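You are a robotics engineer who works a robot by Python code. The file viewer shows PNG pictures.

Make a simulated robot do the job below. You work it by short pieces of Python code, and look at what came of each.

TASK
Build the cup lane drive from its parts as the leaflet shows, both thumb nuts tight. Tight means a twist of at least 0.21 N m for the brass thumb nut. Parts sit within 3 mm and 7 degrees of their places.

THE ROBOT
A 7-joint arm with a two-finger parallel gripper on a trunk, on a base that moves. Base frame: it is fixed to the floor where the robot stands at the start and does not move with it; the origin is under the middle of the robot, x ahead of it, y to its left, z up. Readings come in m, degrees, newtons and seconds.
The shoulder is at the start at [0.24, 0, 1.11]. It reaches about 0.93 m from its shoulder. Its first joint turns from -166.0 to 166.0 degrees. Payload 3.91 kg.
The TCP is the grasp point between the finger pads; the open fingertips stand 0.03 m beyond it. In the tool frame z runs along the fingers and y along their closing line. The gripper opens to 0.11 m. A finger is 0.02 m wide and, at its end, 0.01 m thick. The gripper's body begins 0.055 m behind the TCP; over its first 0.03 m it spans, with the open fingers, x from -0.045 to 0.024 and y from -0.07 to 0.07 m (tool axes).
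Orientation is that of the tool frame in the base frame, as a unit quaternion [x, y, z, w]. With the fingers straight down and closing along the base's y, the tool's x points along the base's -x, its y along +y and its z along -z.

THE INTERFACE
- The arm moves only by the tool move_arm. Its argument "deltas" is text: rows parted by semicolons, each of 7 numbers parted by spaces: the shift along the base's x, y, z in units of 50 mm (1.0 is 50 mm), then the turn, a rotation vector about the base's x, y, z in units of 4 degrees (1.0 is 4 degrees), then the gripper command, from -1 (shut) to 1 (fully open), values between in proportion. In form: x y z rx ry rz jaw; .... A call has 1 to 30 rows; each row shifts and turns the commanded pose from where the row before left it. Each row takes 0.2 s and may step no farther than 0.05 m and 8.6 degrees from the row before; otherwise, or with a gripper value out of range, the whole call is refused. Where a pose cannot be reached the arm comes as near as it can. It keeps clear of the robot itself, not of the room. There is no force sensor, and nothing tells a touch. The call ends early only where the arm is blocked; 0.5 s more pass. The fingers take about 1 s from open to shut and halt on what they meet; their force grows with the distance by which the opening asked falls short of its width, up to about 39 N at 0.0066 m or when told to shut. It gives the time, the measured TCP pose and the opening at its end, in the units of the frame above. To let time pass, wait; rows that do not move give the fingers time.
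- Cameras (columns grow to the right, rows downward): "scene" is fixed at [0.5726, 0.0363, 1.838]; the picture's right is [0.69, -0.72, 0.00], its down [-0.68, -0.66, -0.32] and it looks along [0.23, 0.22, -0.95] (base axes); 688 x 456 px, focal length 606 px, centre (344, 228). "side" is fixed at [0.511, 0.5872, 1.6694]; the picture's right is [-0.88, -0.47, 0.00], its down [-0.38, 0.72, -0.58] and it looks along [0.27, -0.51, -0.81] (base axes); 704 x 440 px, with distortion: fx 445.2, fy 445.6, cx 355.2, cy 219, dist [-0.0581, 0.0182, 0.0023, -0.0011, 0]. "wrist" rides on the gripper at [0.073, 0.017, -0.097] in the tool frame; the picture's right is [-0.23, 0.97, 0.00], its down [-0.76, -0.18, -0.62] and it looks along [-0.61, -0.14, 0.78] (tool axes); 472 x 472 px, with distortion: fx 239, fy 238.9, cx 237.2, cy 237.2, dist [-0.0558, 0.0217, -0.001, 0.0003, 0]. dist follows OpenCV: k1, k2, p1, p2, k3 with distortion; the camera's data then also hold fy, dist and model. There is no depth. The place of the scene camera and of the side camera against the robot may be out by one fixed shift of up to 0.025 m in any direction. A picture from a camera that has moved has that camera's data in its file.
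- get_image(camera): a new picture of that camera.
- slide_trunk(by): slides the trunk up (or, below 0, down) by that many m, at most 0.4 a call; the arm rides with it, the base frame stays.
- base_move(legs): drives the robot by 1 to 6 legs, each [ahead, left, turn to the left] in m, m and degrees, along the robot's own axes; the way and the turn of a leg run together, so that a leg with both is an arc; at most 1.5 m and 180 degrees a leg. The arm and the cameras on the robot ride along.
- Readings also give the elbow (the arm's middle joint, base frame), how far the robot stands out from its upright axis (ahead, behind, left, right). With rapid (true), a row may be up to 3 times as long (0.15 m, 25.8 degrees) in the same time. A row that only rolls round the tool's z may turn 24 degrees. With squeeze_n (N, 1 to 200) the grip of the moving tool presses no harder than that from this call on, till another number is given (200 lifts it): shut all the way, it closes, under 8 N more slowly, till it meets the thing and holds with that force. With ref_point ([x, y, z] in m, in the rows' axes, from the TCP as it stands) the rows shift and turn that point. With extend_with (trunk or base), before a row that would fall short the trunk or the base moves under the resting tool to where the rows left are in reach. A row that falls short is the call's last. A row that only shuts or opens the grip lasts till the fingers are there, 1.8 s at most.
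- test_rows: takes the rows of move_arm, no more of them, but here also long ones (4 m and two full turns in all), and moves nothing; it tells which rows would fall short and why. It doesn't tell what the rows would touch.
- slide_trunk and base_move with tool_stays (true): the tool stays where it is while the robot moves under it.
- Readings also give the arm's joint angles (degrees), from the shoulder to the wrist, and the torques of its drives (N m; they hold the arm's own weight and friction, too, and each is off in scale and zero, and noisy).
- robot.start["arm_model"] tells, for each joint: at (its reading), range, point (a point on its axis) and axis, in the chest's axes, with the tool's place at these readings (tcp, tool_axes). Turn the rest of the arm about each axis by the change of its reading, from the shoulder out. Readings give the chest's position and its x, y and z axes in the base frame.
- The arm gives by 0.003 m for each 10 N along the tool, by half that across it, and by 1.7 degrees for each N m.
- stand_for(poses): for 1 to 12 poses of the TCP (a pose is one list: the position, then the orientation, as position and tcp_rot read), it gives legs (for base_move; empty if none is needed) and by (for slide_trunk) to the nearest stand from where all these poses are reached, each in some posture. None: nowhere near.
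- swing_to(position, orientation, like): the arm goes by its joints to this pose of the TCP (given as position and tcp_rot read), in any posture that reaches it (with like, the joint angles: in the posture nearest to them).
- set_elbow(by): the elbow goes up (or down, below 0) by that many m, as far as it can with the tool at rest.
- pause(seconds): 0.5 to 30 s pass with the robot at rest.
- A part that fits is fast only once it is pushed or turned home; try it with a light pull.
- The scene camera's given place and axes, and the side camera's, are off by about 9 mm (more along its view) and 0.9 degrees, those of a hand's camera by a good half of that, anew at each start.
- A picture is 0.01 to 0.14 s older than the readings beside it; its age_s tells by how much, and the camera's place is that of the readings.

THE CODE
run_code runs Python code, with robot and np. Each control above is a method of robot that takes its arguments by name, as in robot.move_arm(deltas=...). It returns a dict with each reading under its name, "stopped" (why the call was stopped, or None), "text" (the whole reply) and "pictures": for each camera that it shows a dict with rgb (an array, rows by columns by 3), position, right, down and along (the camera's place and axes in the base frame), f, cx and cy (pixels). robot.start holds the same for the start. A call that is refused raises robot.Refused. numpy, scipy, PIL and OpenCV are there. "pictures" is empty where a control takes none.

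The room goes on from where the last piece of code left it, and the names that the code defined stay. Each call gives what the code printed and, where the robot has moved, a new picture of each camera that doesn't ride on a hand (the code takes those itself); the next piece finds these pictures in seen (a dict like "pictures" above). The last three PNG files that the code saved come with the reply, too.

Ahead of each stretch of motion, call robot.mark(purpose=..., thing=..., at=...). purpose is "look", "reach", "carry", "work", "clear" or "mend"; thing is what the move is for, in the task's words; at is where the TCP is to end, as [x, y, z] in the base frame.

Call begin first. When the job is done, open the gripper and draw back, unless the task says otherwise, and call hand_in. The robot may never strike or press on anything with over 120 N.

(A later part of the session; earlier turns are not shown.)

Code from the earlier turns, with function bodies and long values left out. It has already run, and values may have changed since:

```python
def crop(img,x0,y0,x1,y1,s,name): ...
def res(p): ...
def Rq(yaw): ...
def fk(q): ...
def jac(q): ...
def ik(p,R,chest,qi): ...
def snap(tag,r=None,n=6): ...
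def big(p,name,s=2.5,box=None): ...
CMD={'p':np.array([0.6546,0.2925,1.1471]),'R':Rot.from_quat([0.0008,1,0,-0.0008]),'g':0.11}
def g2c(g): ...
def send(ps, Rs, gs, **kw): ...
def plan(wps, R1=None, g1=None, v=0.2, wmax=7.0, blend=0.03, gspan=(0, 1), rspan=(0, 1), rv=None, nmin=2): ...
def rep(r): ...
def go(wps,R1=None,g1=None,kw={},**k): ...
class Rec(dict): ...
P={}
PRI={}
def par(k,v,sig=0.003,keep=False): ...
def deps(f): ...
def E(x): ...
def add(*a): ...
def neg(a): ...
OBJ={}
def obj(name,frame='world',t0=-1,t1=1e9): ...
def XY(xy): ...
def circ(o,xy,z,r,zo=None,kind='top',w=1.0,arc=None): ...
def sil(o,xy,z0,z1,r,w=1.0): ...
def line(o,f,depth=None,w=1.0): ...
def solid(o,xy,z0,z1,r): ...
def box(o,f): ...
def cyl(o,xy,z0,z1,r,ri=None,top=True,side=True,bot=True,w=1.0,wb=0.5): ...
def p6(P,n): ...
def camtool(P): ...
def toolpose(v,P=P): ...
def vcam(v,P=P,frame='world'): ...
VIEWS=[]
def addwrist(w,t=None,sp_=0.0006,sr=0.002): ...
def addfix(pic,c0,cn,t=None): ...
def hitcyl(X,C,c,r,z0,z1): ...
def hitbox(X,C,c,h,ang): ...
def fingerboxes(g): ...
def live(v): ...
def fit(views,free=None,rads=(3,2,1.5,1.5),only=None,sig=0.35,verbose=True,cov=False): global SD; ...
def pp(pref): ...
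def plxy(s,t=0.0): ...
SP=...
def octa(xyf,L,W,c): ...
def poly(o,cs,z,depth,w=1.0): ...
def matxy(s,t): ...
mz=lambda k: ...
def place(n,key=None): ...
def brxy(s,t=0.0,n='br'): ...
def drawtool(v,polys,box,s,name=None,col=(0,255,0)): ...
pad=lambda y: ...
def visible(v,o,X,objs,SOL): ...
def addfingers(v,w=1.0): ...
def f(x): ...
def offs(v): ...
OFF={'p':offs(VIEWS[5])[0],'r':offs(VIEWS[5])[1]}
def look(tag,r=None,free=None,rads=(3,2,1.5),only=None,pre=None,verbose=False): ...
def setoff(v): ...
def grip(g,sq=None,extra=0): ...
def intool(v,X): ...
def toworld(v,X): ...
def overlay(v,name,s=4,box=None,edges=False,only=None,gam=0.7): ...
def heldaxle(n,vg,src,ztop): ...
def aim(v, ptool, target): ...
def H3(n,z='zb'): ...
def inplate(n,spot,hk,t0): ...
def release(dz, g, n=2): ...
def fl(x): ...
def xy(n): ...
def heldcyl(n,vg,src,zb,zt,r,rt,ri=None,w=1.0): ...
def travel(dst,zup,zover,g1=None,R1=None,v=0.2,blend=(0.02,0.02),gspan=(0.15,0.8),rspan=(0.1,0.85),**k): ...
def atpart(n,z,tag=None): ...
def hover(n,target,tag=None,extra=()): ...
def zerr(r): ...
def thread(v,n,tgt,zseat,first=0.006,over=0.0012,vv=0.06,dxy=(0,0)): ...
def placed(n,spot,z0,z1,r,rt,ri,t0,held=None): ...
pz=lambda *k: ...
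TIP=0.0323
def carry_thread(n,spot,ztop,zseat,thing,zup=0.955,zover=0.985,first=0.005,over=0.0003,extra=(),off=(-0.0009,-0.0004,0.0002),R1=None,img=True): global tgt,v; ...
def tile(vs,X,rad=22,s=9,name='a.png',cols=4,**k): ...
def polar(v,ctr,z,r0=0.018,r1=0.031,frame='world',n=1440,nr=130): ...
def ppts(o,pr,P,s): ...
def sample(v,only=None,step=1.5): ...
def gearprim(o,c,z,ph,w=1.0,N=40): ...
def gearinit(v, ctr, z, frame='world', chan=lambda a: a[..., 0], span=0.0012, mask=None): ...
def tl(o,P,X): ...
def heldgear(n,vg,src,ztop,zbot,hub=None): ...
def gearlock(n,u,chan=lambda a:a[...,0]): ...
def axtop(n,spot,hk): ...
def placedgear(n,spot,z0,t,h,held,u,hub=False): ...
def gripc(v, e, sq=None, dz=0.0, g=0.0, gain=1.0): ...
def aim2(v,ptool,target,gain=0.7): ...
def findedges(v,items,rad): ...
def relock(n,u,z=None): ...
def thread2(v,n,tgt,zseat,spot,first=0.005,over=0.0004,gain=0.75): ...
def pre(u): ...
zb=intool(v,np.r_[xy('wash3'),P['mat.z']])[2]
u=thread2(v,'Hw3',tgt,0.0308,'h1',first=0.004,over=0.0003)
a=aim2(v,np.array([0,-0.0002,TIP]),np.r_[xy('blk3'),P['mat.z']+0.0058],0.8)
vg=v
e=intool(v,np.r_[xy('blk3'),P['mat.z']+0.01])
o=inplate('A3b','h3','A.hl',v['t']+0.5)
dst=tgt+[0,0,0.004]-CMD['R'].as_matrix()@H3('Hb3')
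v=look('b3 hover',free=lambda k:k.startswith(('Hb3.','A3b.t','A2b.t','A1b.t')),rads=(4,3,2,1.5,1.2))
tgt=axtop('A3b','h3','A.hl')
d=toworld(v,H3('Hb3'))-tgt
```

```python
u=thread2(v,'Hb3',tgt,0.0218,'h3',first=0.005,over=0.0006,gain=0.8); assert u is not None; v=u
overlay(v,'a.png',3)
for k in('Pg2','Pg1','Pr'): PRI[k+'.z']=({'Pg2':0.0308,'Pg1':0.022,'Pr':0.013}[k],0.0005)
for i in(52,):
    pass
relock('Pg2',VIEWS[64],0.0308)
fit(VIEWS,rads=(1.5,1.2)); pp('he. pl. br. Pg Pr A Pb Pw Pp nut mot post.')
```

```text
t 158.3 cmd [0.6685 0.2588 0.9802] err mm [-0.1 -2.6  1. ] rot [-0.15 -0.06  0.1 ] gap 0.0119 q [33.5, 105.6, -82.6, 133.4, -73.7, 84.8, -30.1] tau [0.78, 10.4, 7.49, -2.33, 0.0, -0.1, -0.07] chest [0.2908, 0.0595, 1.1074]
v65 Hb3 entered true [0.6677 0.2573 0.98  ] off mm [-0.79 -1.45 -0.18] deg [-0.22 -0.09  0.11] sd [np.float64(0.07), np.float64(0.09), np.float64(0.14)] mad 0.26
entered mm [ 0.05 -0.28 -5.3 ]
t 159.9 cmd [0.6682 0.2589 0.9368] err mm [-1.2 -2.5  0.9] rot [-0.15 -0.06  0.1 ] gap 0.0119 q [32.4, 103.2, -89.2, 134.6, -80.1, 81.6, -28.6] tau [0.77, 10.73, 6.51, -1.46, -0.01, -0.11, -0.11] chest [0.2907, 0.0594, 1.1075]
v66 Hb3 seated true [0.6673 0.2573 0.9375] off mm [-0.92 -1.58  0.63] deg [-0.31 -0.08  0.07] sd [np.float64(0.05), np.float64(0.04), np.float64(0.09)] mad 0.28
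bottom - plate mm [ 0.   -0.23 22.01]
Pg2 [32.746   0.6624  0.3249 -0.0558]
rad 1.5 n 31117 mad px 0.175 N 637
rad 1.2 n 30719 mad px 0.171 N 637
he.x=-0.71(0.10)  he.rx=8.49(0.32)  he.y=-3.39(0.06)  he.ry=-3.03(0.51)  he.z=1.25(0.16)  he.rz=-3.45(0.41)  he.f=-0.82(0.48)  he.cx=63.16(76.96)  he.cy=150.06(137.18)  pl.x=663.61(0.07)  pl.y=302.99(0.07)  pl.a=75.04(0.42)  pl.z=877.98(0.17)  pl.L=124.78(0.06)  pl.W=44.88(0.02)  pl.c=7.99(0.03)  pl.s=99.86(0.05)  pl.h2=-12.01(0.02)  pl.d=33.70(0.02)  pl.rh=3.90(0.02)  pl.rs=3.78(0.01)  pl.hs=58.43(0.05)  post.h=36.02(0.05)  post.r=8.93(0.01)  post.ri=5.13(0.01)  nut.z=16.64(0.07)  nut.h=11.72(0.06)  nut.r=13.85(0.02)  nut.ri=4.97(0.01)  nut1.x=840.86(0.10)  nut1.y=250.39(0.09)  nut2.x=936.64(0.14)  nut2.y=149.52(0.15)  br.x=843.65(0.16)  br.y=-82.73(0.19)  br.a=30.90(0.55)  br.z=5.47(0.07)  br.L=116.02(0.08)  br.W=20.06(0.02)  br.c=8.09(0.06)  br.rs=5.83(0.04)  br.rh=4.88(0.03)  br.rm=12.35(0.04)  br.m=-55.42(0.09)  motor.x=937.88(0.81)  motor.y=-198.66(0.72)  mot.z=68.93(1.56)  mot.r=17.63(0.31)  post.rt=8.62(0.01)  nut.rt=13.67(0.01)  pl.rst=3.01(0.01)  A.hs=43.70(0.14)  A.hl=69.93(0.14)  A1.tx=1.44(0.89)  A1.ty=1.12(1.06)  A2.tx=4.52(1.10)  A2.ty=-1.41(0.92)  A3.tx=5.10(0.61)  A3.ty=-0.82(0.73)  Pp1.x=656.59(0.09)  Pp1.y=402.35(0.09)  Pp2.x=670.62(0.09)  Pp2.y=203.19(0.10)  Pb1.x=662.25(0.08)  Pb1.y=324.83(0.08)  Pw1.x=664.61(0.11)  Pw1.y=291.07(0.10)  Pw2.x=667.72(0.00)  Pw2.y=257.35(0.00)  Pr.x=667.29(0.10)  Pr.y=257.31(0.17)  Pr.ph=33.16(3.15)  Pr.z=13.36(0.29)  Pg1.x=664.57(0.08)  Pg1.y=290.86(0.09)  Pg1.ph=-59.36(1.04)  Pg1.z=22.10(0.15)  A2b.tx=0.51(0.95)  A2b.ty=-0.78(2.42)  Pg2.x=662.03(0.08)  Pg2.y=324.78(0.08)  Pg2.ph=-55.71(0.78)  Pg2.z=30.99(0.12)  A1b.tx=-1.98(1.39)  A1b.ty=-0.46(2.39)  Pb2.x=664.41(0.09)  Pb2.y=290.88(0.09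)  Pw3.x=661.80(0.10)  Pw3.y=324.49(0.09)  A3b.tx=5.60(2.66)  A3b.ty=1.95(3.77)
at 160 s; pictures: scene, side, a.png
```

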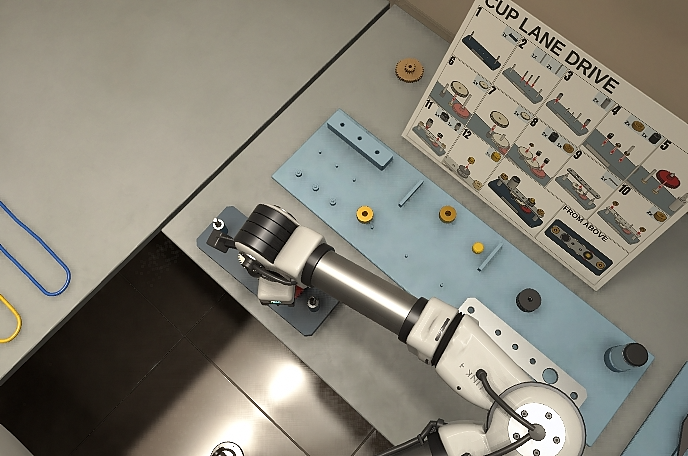

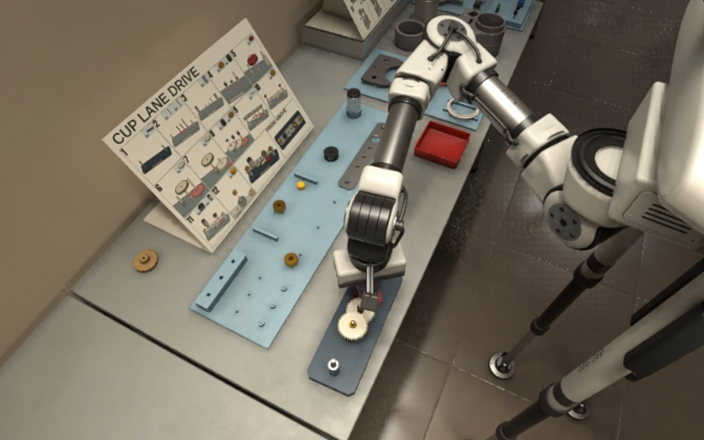

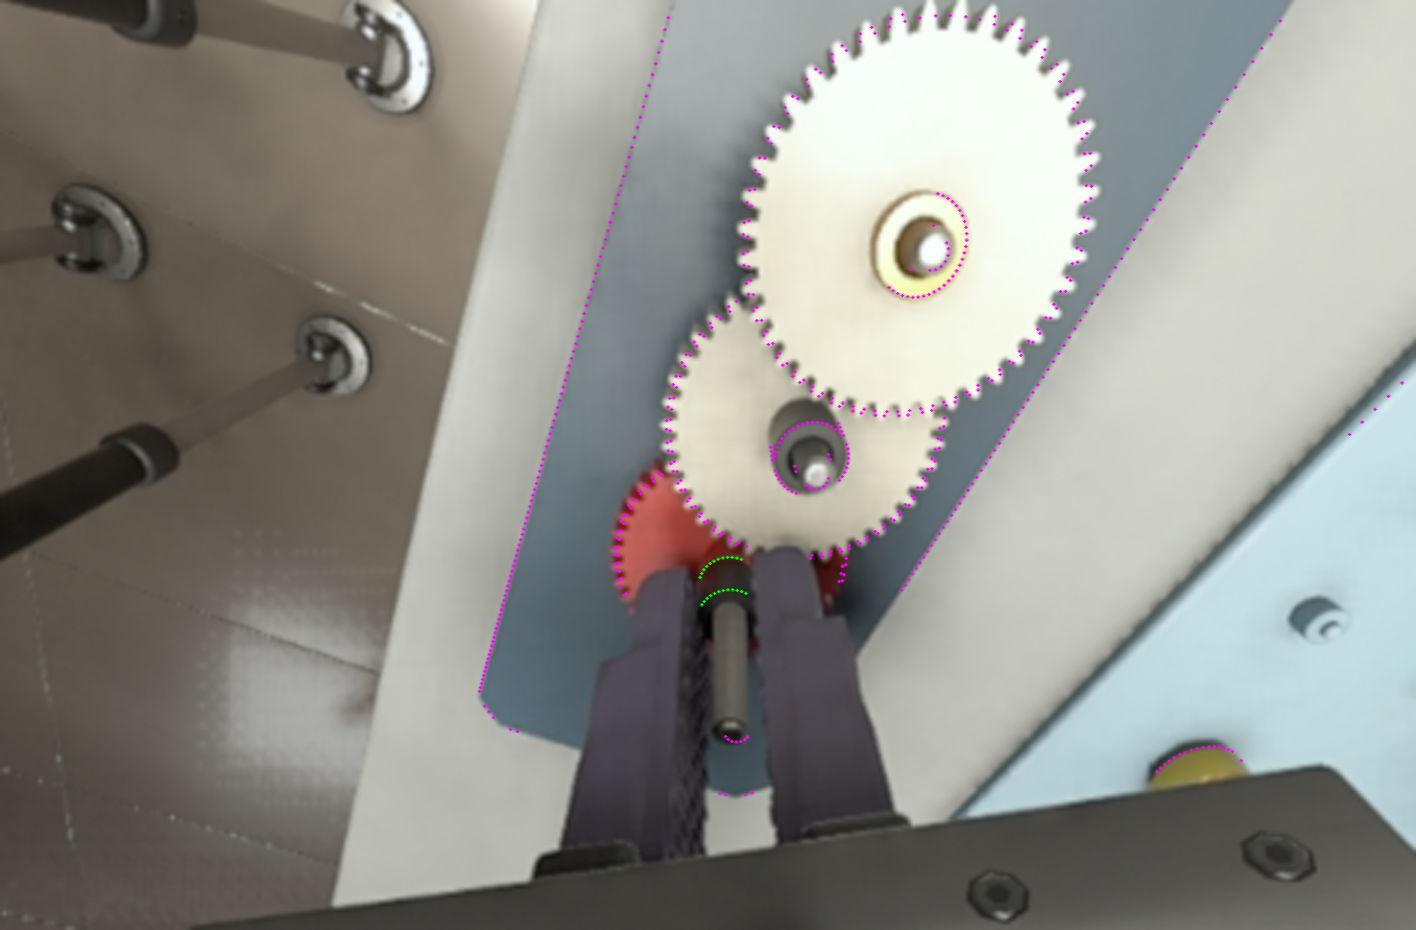

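```python
placed('Pb3','h3',pz(0.022),pz(0.022,'blk.h'),'blk.r','blk.rt',None,v['t'],'Hb3')
robot.mark(purpose='clear',thing='last black spacer',at=fl(np.r_[tgt[:2],0.99]))
p=CMD['p']+[0.0001,0.0001,0.0006]
r=send([p,p],[CMD['R']]*2,[0,0.024]); rep(r)
OBJ['A3b']['t1']=64; o=inplate('A3c','h3','A.hl',v['t']+0.5); o['prims'][1]['w']=0.3; PRI['A3c.tx']=(0.003,0.01); PRI['A3c.ty']=(0,0.01)
v=look('b3 released',free=lambda k:k.startswith(('A3c.','Pb3.')),rads=(3,2,1.5,1.2)); pp('A3c Pb3')
overlay(v,'a.png',8,(165,125,320,275))
YB=-90+np.degrees(P['br.a'])
dst=np.r_[brxy(0.002)(P),P['mat.z']+0.0007+TIP]
robot.mark(purpose='reach',thing='bridge plate',at=fl(dst))
OFF['p']=np.array([-0.0005,-0.0013,-0.0004])
r=travel(dst+[0,0,0.009],1.005,0.96,R1=Rq(YB),g1=0.056,blend=(0.015,0.03),gspan=(0.25,0.8),rspan=(0.2,0.85))
v=look('bridge over',rads=(4,3,2,1.5))
e=intool(v,np.r_[brxy(0.002)(P),P['mat.z']+0.003]); print(e*1000,'tips over mat',toworld(v,[0,0,TIP])[2]-P['mat.z'])
overlay(v,'c.png',3)
```

```text
t 160.8 cmd [0.6683 0.259  0.9374] err mm [-1.3 -2.8  0.2] rot [-0.15 -0.06  0.1 ] gap 0.0236 q [32.5, 103.2, -89.2, 134.7, -80.1, 81.5, -28.7] tau [0.41, 11.06, 7.56, -1.89, 0.04, -0.04, -0.07] chest [0.2908, 0.0595, 1.1074]
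v67 b3 released true [0.6671 0.2568 0.9376] off mm [-1.15 -2.14  0.17] deg [-0.2  -0.07  0.1 ] sd [np.float64(0.05), np.float64(0.04), np.float64(0.09)] mad 0.15
Pb3.x=667.01(0.10)  Pb3.y=257.46(0.13)  A3c.tx=-4.94(2.12)  A3c.ty=-1.92(3.88)
t 164.8 cmd [ 0.8441 -0.0794  0.9084] err mm [-1.5 -2.2 -0.1] rot [-0.24 -0.08 -0.15] gap 0.0557 q [71.5, 95.6, -93.2, 109.1, -86.0, 85.2, -54.5] tau [0.43, 14.08, 9.32, -1.07, 0.07, -0.01, -0.04] chest [0.2908, 0.0595, 1.1074]
v68 bridge over true [ 0.8432 -0.0814  0.908 ] off mm [-0.93 -2.   -0.42] deg [-0.04 -0.12 -0.11] sd [np.float64(0.06), np.float64(0.06), np.float64(0.08)] mad 0.26
[ 0.7129  0.3696 38.9837] tips over mat 0.009683406445492482
at 165 s; pictures: scene, side, a.png, c.png
```

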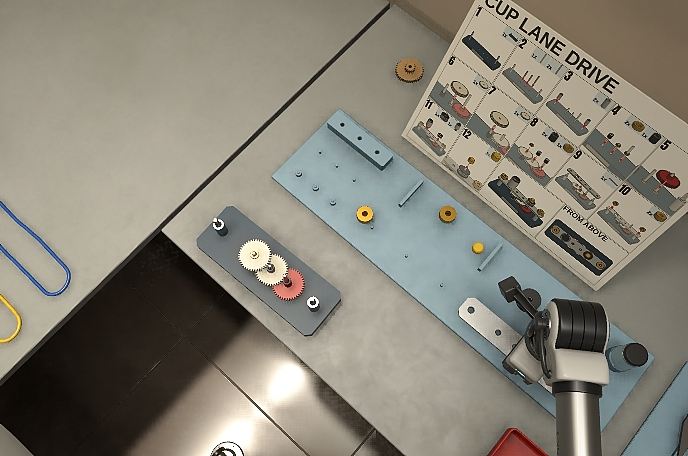

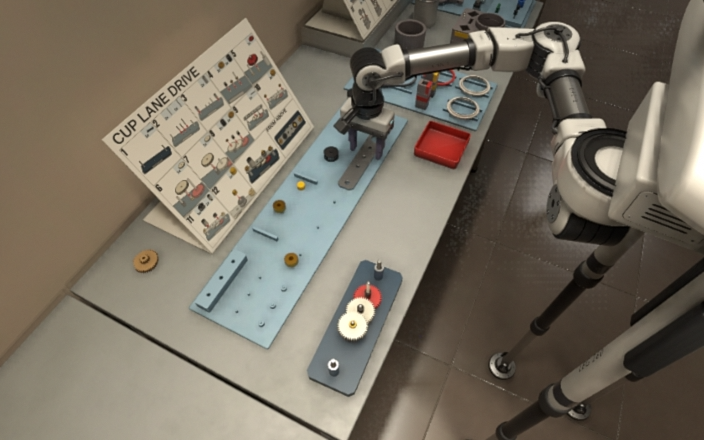

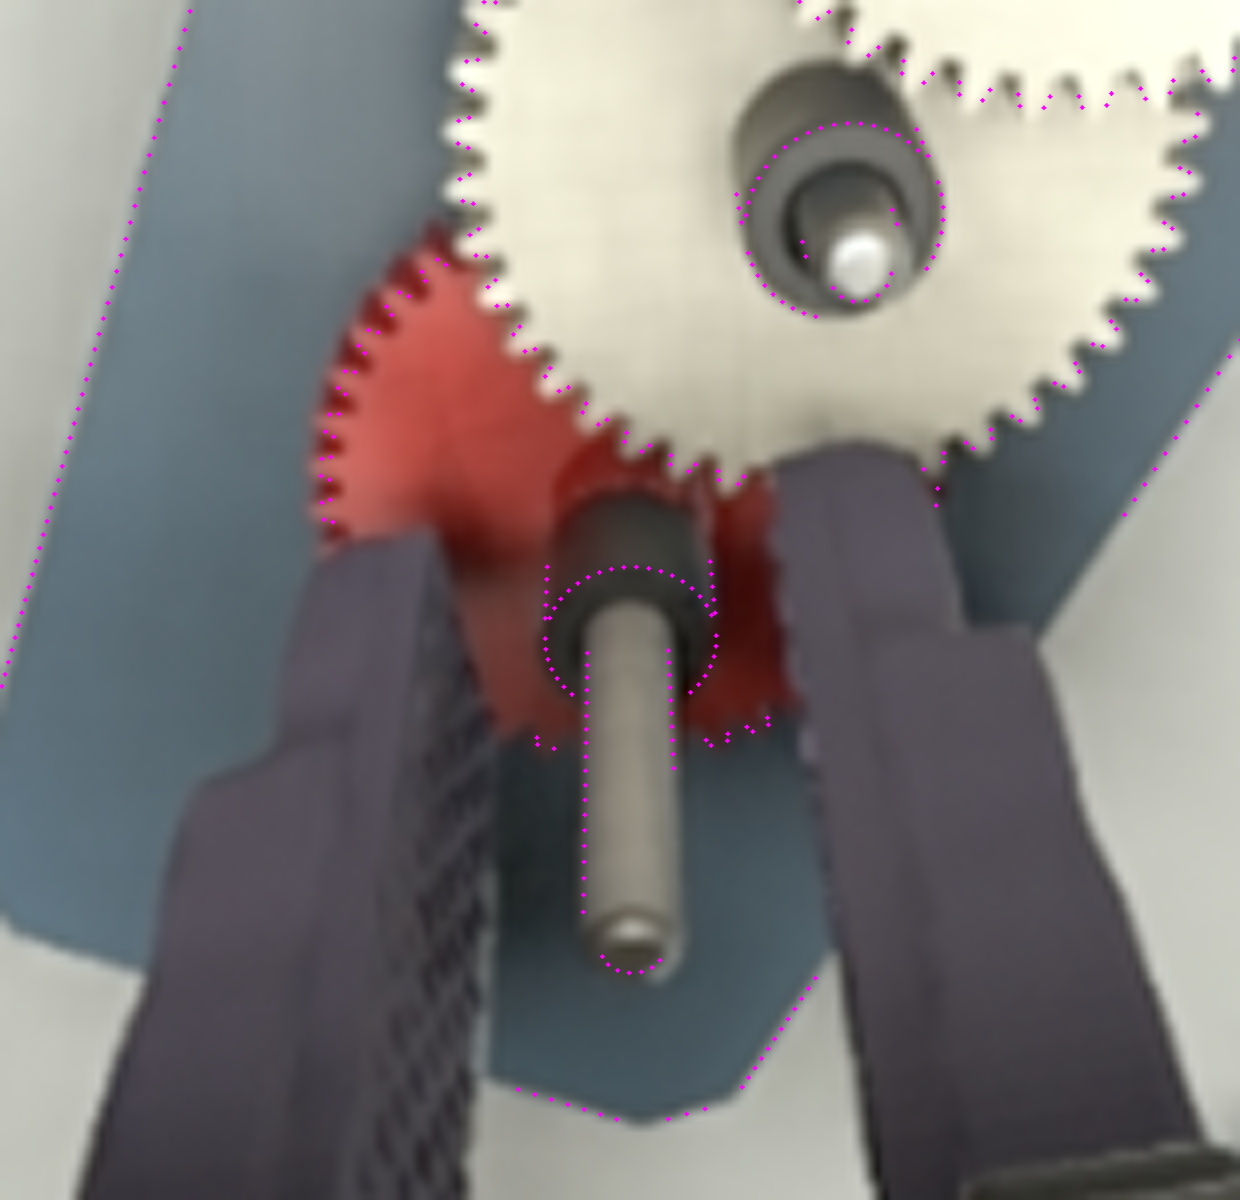

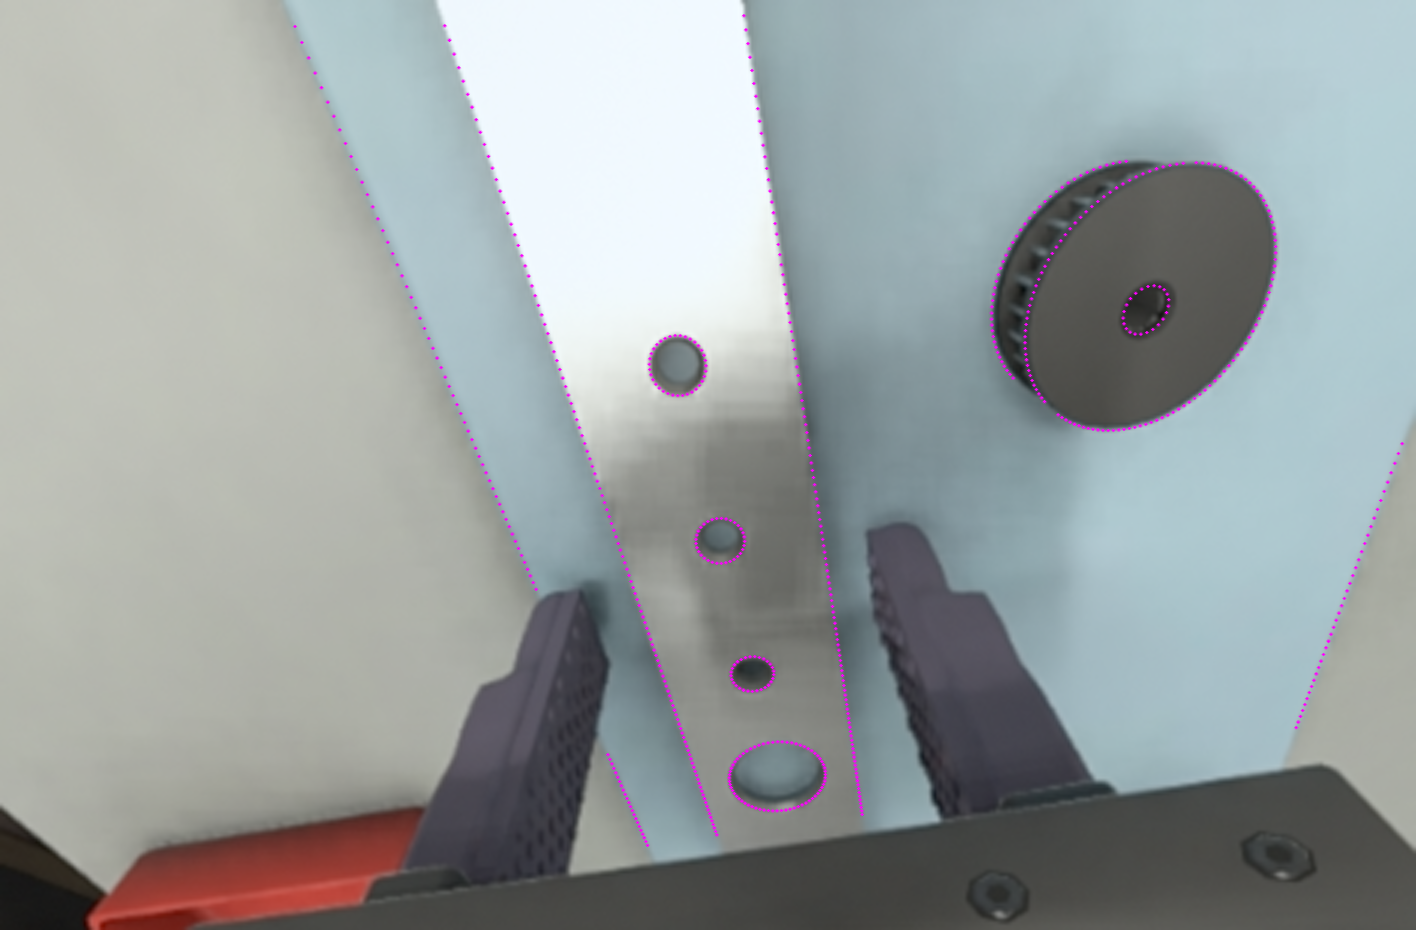

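```python
a=aim2(v,np.array([0,-0.0002,TIP]),np.r_[brxy(0.002)(P),P['mat.z']+0.0006],0.7)
r=go([a],v=0.05)
v=look('bridge down',rads=(3,2,1.5)); vg=v
print(intool(v,np.r_[brxy(0.002)(P),P['mat.z']+0.003])*1000,'tips over mat',toworld(v,[0,0,TIP])[2]-P['mat.z'])
r=grip(0.0)
c0=intool(vg,np.r_[brxy(0.0)(P),P['mat.z']+P['br.z']]); c1=intool(vg,np.r_[brxy(0.1)(P),P['mat.z']+P['br.z']]); c2=intool(vg,np.r_[brxy(0.0,0.1)(P),P['mat.z']+P['br.z']]); print(c0,c1,c2)
OBJ['bridge']['t1']=vg['t']
o=obj('HB','tool',vg['t']+0.5); par('HB.x',c0[0],0.001); par('HB.y',-0.0002,0.0006); par('HB.z',c0[2],0.0002)
par('HB.rz',0,0.01); par('HB.ry',-(c1[2]-c0[2])/0.1,0.01); par('HB.rx',(c2[2]-c0[2])/0.1,0.004)
def hbxy(s,t=0.0):
    s=E(s); t=E(t); return lambda P:np.array([P['HB.x']+s(P),P['HB.y']+t(P)])
poly(o,octa(hbxy,'br.L','br.W','br.c')[::-1],'HB.z',-0.006)
BH={'s2':('pl.s','br.rs'),'s1':(neg('pl.s'),'br.rs'),'h2':(neg('pl.h2'),'br.rh'),'h3':(add(neg('pl.h2'),'pl.d'),'br.rh'),'h1':(add(neg('pl.h2'),neg('pl.d')),'br.rh'),'m':('br.m','br.rm')}
for k,(s,rr) in BH.items(): circ(o,hbxy(s),'HB.z',rr,None,'hole',0.7)
o['rot']=lambda P:(np.array([P['HB.rx'],P['HB.ry'],P['HB.rz']]),np.array([P['HB.x'],P['HB.y'],P['HB.z']]))
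box(o,lambda P:(np.array([P['HB.x'],P['HB.y'],P['HB.z']+0.0033]),np.array([0.116,0.02,0.0027]),0.0))
def hbpt(k,d=0.006): return tl(OBJ['HB'],P,np.r_[hbxy(BH[k][0])(P),P['HB.z']+d][None])[0]
v=look('bridge gripped',free=lambda k:k.startswith('HB.'),rads=(3,2,1.5)); pp('HB.')
overlay(v,'c.png',3)
def rowsfrom(ps,Rs,gs):
    rows=[]; p=CMD['p'].copy(); R=CMD['R']
    for pp_,RR,g in zip(ps,Rs,gs):
        rows.append(' '.join('%.5f'%x for x in list((pp_-p)/0.05)+list(np.degrees((RR*R.inv()).as_rotvec())/4)+[g2c(g)])); p=pp_; R=RR
    return '; '.join(rows)
YP=90+np.degrees(P['pl.a'])
OFF['p']=np.array([-0.0005,-0.0012,-0.0003])
tgt=axtop('A3c','h3','A.hl')
dst=tgt+[0,0,0.004]-Rq(YP).as_matrix()@hbpt('h3')-OFF['p']
c=CMD['p'].copy()
ps,_,gs=plan([[c[0],c[1],1.005],[dst[0],dst[1],1.012],dst],blend=[0.04,0.012],v=1,nmin=30)
w=np.zeros(30); w[3:28]=1; w[3]=0.4; w[4]=0.8; w[27]=0.4; w[26]=0.8; w*= (YP-YB)/w.sum(); print(w.max())
Rs=[Rq(YB+x) for x in np.cumsum(w)]
print(np.round(np.array(ps)[[2,3,4,5,6,7,24,25,26,27,28,29]],3))
print(robot.test_rows(deltas=rowsfrom(ps,Rs,gs))['text'])
```

```text
t 165.6 cmd [ 0.8445 -0.0789  0.8993] err mm [ 0.6 -2.   0.2] rot [-0.16 -0.   -0.15] gap 0.0557 q [71.3, 94.9, -94.1, 109.0, -86.8, 84.5, -54.4] tau [0.83, 13.9, 9.04, -0.72, -0.03, -0.08, -0.07] chest [0.2908, 0.0595, 1.1074]
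v69 bridge down true [ 0.8439 -0.0809  0.8991] off mm [-0.58 -1.94 -0.27] deg [-0.01 -0.09 -0.12] sd [np.float64(0.05), np.float64(0.05), np.float64(0.08)] mad 0.26
[ 0.1506 -0.3605 30.0435] tips over mat 0.0007441583608580604
t 166.8 cmd [ 0.8445 -0.0789  0.8993] err mm [ 0.5 -2.   0.1] rot [-0.16 -0.   -0.15] gap 0.0398 q [71.3, 94.9, -94.1, 109.0, -86.8, 84.5, -54.4] tau [0.28, 14.16, 9.08, -1.04, 0.08, 0.0, -0.05] chest [0.2908, 0.0595, 1.1074]
[-0.0019 -0.0004  0.0276] [ 0.0981 -0.0006  0.0275] [-0.0016  0.0996  0.0277]
v70 bridge gripped true [ 0.8437 -0.0808  0.8993] off mm [-0.81 -1.91 -0.08] deg [-0.06 -0.07 -0.17] sd [np.float64(0.12), np.float64(0.13), np.float64(0.14)] mad 0.21
HB.x=-1.80(0.07)  HB.y=-0.19(0.03)  HB.z=27.43(0.11)  HB.rz=-1.34(0.61)  HB.ry=1.27(1.95)  HB.rx=1.96(3.76)
7.800377433842782
[[ 0.844 -0.079  0.914]
 [ 0.844 -0.079  0.925]
 [ 0.844 -0.079  0.939]
 [ 0.844 -0.079  0.956]
 [ 0.844 -0.078  0.977]
 [ 0.839 -0.068  0.997]
 [ 0.671  0.286  1.012]
 [ 0.665  0.299  1.01 ]
 [ 0.664  0.302  1.   ]
 [ 0.664  0.302  0.992]
 [ 0.664  0.302  0.987]
 [ 0.664  0.302  0.986]]
every row is in reach
at 167 s; pictures: scene, side, c.png
```

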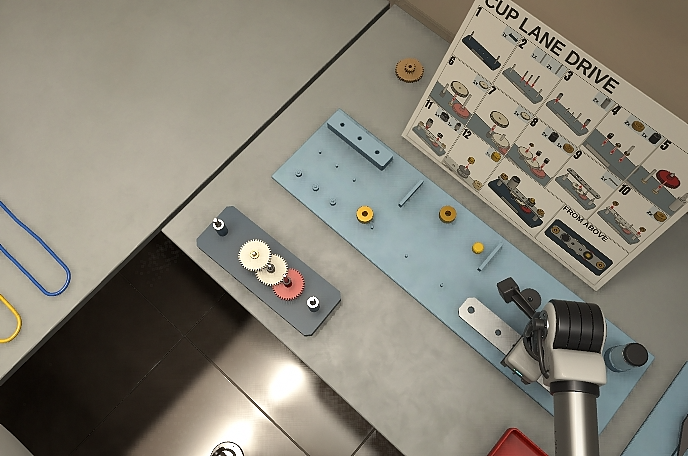

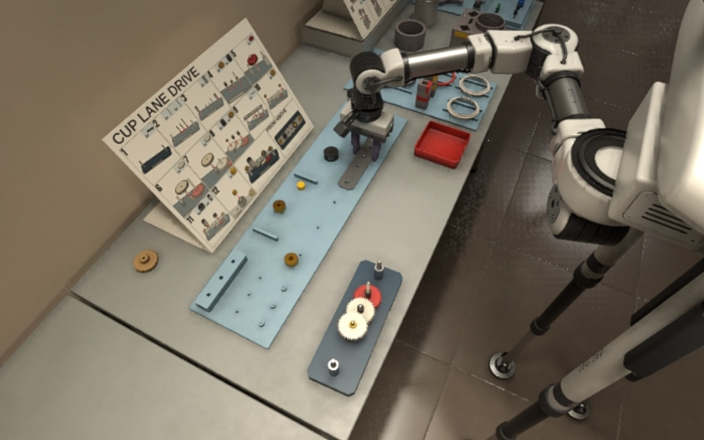

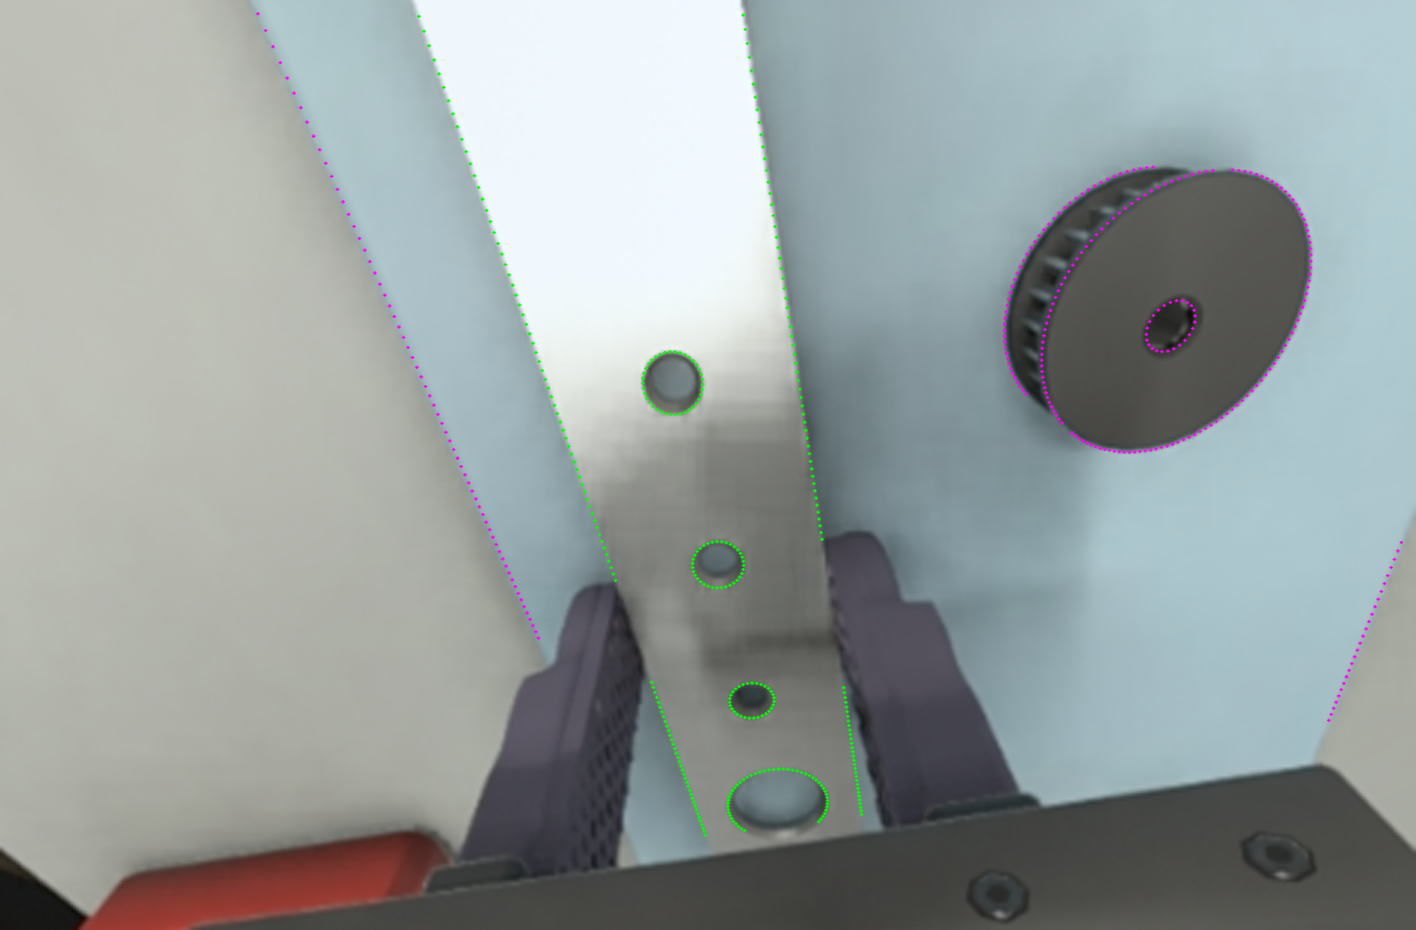

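```python
import inspect
print({k:(np.round(v,4) if not hasattr(v,'as_rotvec') else np.round(v.as_euler('zyx',degrees=True),2)) for k,v in CMD.items()})
print(OFF)
print(len(ps), ps[0], ps[-1], gs[-1])
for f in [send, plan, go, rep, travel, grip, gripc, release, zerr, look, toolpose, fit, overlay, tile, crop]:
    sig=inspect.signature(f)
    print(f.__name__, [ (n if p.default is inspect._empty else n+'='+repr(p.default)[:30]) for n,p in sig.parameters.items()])
print(np.round(np.array(ps),3))
```

```text
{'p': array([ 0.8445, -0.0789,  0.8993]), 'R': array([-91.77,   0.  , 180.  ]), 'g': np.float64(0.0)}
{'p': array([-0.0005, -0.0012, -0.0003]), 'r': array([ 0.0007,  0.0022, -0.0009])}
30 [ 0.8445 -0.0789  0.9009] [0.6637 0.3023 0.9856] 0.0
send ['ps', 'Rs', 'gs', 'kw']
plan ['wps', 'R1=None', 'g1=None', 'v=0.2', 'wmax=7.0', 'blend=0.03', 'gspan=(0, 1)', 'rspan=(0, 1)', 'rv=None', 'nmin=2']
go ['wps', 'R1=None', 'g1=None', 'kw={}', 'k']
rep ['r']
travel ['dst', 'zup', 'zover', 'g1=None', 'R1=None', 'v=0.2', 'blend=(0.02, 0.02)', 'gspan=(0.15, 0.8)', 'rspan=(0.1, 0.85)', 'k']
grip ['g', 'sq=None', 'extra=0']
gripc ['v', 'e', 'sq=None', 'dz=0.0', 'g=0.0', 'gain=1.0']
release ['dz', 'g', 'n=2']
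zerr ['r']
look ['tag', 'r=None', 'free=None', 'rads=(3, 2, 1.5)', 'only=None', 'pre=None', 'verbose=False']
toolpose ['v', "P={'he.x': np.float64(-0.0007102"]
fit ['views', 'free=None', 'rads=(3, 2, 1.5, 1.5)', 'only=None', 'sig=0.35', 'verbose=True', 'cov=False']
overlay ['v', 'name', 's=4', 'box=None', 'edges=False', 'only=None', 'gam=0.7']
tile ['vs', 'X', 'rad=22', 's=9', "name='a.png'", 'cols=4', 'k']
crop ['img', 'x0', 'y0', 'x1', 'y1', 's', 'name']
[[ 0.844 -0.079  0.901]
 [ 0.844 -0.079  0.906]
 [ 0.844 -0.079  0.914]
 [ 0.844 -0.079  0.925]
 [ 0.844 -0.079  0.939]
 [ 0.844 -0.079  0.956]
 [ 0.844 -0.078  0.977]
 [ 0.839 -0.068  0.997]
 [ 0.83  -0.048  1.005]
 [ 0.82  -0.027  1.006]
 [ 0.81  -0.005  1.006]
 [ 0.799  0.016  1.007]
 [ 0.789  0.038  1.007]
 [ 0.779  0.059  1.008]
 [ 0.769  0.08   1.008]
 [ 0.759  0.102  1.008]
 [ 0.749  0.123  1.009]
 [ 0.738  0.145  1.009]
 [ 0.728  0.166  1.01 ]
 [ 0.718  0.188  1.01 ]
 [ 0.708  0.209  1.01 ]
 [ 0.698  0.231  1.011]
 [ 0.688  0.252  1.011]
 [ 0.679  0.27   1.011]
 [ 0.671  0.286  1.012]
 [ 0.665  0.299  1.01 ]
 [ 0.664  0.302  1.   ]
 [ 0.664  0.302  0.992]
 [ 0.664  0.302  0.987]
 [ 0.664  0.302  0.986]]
at 167 s; pictures: none, as the robot has not moved
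```

```python
robot.mark(purpose='carry',thing='bridge plate',at=[0.6637,0.3023,0.947])
r=send(ps,Rs,gs); rep(r)
v71=look('brov',free=lambda k:k.startswith('HB.'),rads=(4,3,2,1.5,1.2))
pp('HB')
overlay(v71,'a.png',2)
overlay(v71,'b.png',2,only=[])
```

```text
t 173.0 cmd [0.6637 0.3023 0.9856] err mm [-1.3 -1.3 -0.5] rot [-0.08  0.08 -0.25] gap 0.0398 q [23.3, 95.4, -78.5, 128.8, -78.4, 95.6, -167.6] tau [0.88, 11.53, 8.19, -1.56, -0.04, -0.09, -0.01] chest [0.2909, 0.0595, 1.1074]
v71 brov true [0.6626 0.3003 0.9854] off mm [-1.15 -1.98 -0.18] deg [-0.24  0.1  -0.22] sd [np.float64(0.13), np.float64(0.23), np.float64(0.17)] mad 0.16
HB.x=-1.78(0.07)  HB.y=-0.17(0.03)  HB.z=27.35(0.11)  HB.rz=-1.30(0.59)  HB.ry=-0.08(1.92)  HB.rx=2.17(3.76)
at 173 s; pictures: scene, side, a.png, b.png
```

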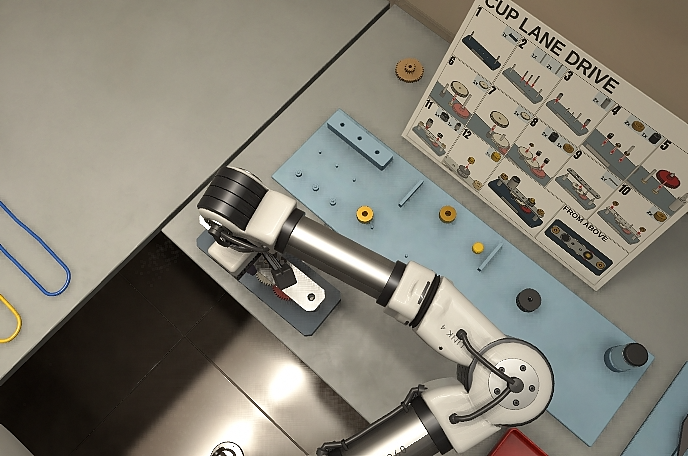

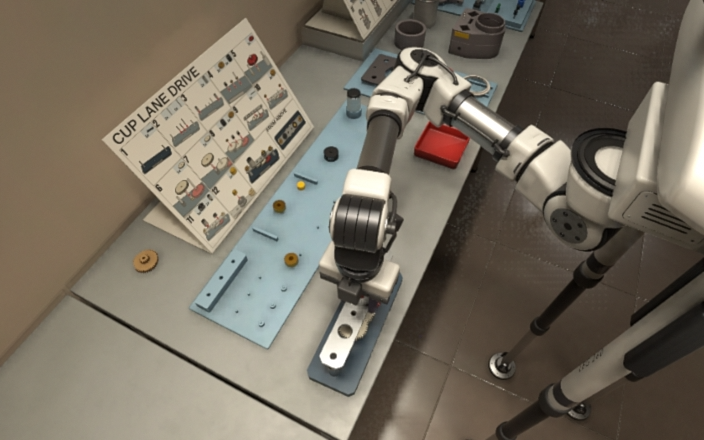

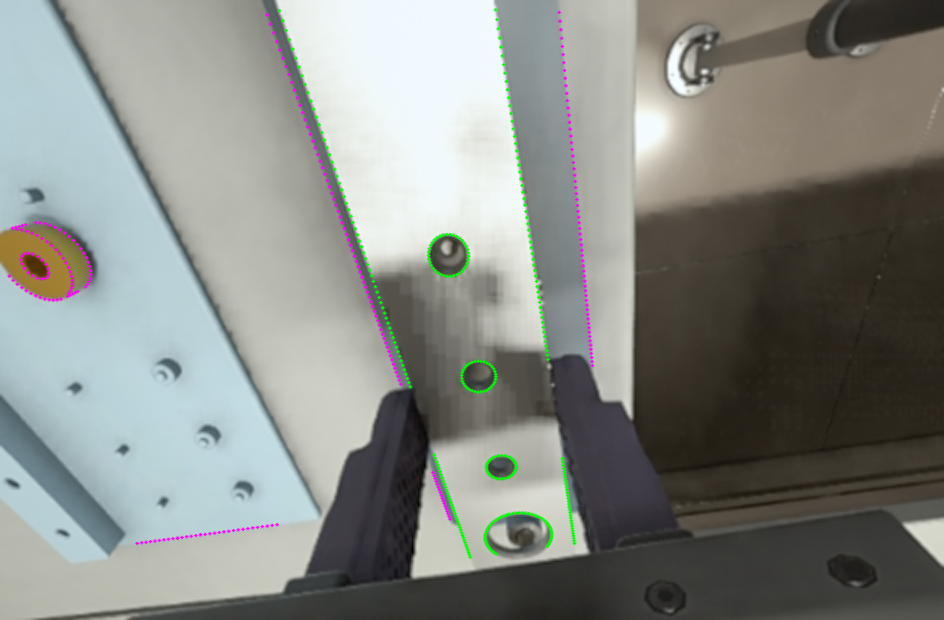

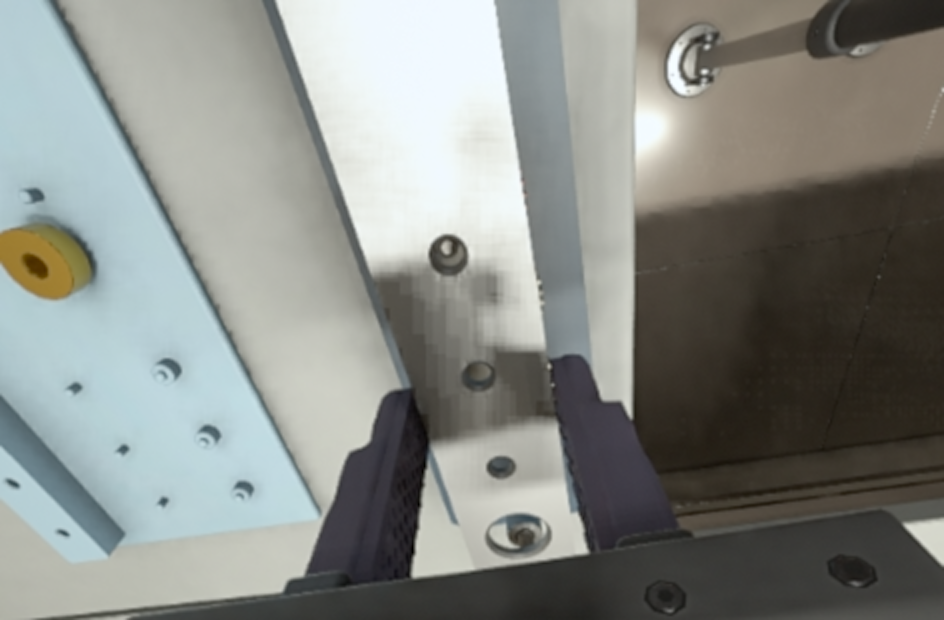

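```python
def brerr(v):
    out={}
    for k in ['s1','h1','h2','h3','s2']:
        w=toworld(v,hbpt(k)); t=np.array(SP[k](P))
        out[k]=w
        print(k,'hole-bottom',np.round(w,4),'err mm',np.round((w[:2]-t[:2])*1e3,2),'above plate',round((w[2]-P['pl.z'])*1e3,2))
    return out
o=brerr(v71)
print('axtop',axtop('A3c','h3','A.hl'), SP['h3'](P))
pp('A')
crop(v71['rgb'] if 'rgb' in v71 else v71['img'],190,95,260,165,12,'a.png')
print(v71.keys())
```

```text
s1 hole-bottom [0.6553 0.4015 0.9517] err mm [-0.79 -1.02] above plate 73.68
h1 hole-bottom [0.661  0.3236 0.952 ] err mm [-0.98 -1.03] above plate 73.99
h2 hole-bottom [0.6634 0.29   0.9521] err mm [-1.06 -1.04] above plate 74.12
h3 hole-bottom [0.6659 0.2564 0.9522] err mm [-1.14 -1.04] above plate 74.25
s2 hole-bottom [0.6698 0.2024 0.9524] err mm [-1.28 -1.05] above plate 74.46
axtop [0.6668 0.2573 0.9479] [0.667  0.2574]
A.hs=43.70(0.00)  A.hl=69.93(0.00)  A1.tx=1.44(0.00)  A1.ty=1.12(0.00)  A2.tx=4.52(0.00)  A2.ty=-1.41(0.00)  A3.tx=5.10(0.00)  A3.ty=-0.82(0.00)  A2b.tx=0.51(0.00)  A2b.ty=-0.78(0.00)  A1b.tx=-1.98(0.00)  A1b.ty=-0.46(0.00)  A3b.tx=5.60(0.00)  A3b.ty=1.95(0.00)  A3c.tx=-4.94(0.00)  A3c.ty=-1.92(0.00)
dict_keys(['kind', 'n', 'img', 'rgb', 'p0', 'R0', 'gap', 't', 'w', 'tag', 'coef', 'items', 'dp'])
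at 173 s; pictures: a.png
```

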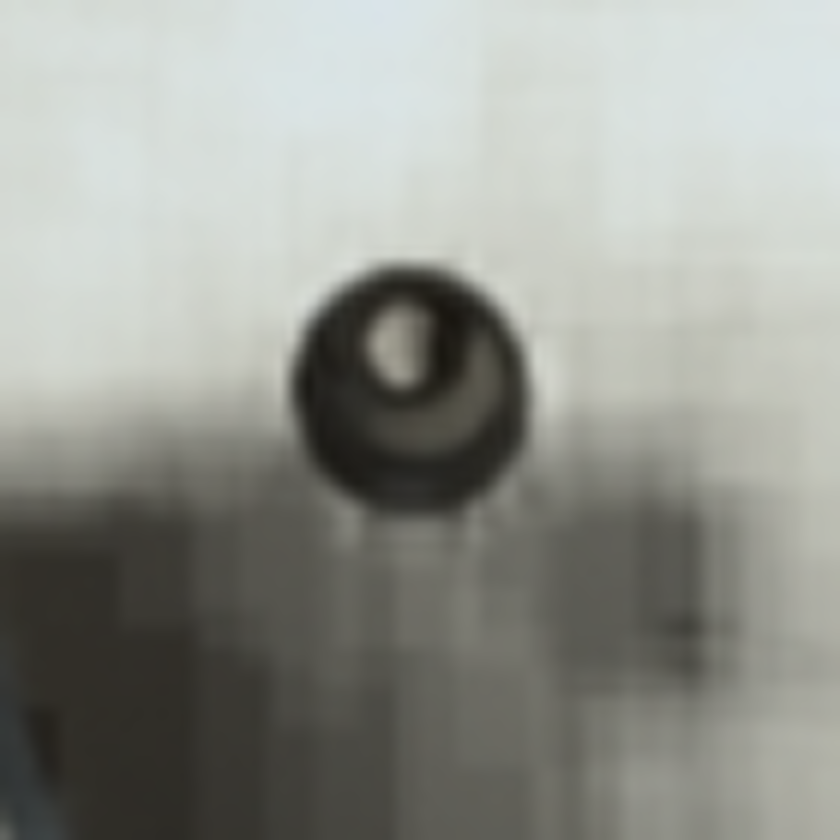

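```python
from PIL import Image, ImageDraw
def mark_img(v,pts3,box,s,name):
    cam=vcam(v)
    im=Image.fromarray(v['rgb'].astype(np.uint8)).crop(box).resize(((box[2]-box[0])*s,(box[3]-box[1])*s),Image.BICUBIC)
    d=ImageDraw.Draw(im)
    for X,col in pts3:
        uv=cam.proj(np.atleast_2d(X))
        for u in uv:
            x=(u[0]+0.5-box[0])*s; y=(u[1]+0.5-box[1])*s
            d.ellipse([x-1.5,y-1.5,x+1.5,y+1.5],fill=col)
    im.save(name)
def ring(c,r,n=40):
    a=np.linspace(0,2*np.pi,n,endpoint=False)
    return np.array(c)+np.c_[r*np.cos(a),r*np.sin(a),0*a]
at=axtop('A3c','h3','A.hl')
mark_img(v71,[(ring(at,0.002),'red'),(ring(o['h3'],0.0034),'cyan'),(ring(o['h3']+[0,0,0.006],0.0049),'lime')],(205,108,245,148),20,'a.png')
print({k:round(P[k]*1e3,2) for k in P if k.startswith('A.') or k.startswith('ax')})
```

```text
{'ax.r': np.float64(2.93), 'ax.zs': np.float64(54.96), 'ax.zl': np.float64(80.58), 'ax1.x': np.float64(934.3), 'ax1.y': np.float64(390.99), 'ax1.tx': np.float64(0.66), 'ax1.ty': np.float64(2.44), 'ax2.x': np.float64(936.0), 'ax2.y': np.float64(351.17), 'ax2.tx': np.float64(-0.66), 'ax2.ty': np.float64(2.39), 'ax3.x': np.float64(937.54), 'ax3.y': np.float64(311.07), 'ax3.tx': np.float64(1.9), 'ax3.ty': np.float64(-1.23), 'A.hs': np.float64(43.7), 'A.hl': np.float64(69.93), 'ax.rt': np.float64(1.86)}
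at 173 s; pictures: a.png
```

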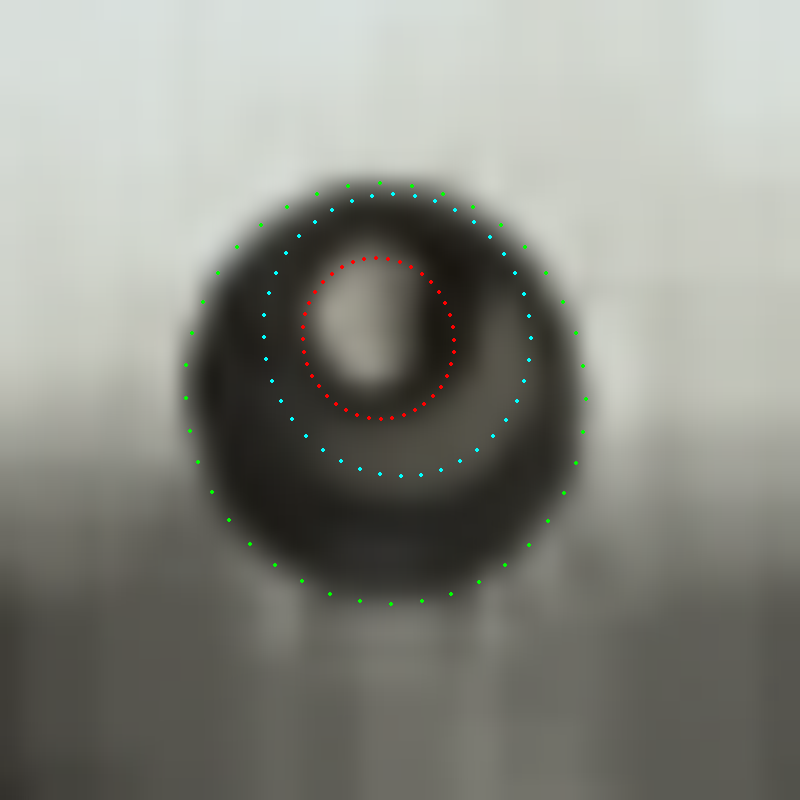

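```python
from scipy.spatial.transform import Rotation as Rot
p=CMD['p'].copy()
c=np.array([0.00105,0.00103,0])*0.8
R1=Rot.from_euler('z',0.14,degrees=True)*CMD['R']
ps=[p+c+[0,0,-0.001],p+c+[0,0,-0.003],p+c+[0,0,-0.006],p+c+[0,0,-0.009],p+c+[0,0,-0.012]]
r=send(ps,[R1]*5,[0.0]*5); rep(r)
v72=look('br2',free=lambda k:k.startswith('HB.'),rads=(4,3,2,1.5,1.2))
pp('HB'); o=brerr(v72)
overlay(v72,'a.png',2)
```

```text
t 174.3 cmd [0.6646 0.3031 0.9736] err mm [-2.6 -0.4 -1.9] rot [-0.01  0.16  0.18] gap 0.0398 q [23.4, 94.5, -80.2, 129.2, -80.1, 94.8, -168.1] tau [0.56, 11.83, 8.49, -1.56, -0.01, -0.04, -0.04] chest [0.2909, 0.0595, 1.1074]
v72 br2 true [0.663  0.3007 0.9728] off mm [-1.52 -2.39 -0.78] deg [-0.24  0.17  0.11] sd [np.float64(0.1), np.float64(0.13), np.float64(0.14)] mad 0.16
HB.x=-1.80(0.07)  HB.y=-0.17(0.03)  HB.z=27.32(0.11)  HB.rz=-1.33(0.57)  HB.ry=-0.54(1.92)  HB.rx=2.23(3.75)
s1 hole-bottom [0.6549 0.4019 0.9391] err mm [-1.19 -0.64] above plate 61.16
h1 hole-bottom [0.6612 0.324  0.9394] err mm [-0.75 -0.61] above plate 61.42
h2 hole-bottom [0.664  0.2904 0.9395] err mm [-0.56 -0.59] above plate 61.53
h3 hole-bottom [0.6667 0.2568 0.9396] err mm [-0.37 -0.58] above plate 61.64
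s2 hole-bottom [0.671  0.2029 0.9398] err mm [-0.06 -0.55] above plate 61.82
at 174 s; pictures: scene, side, a.png
```

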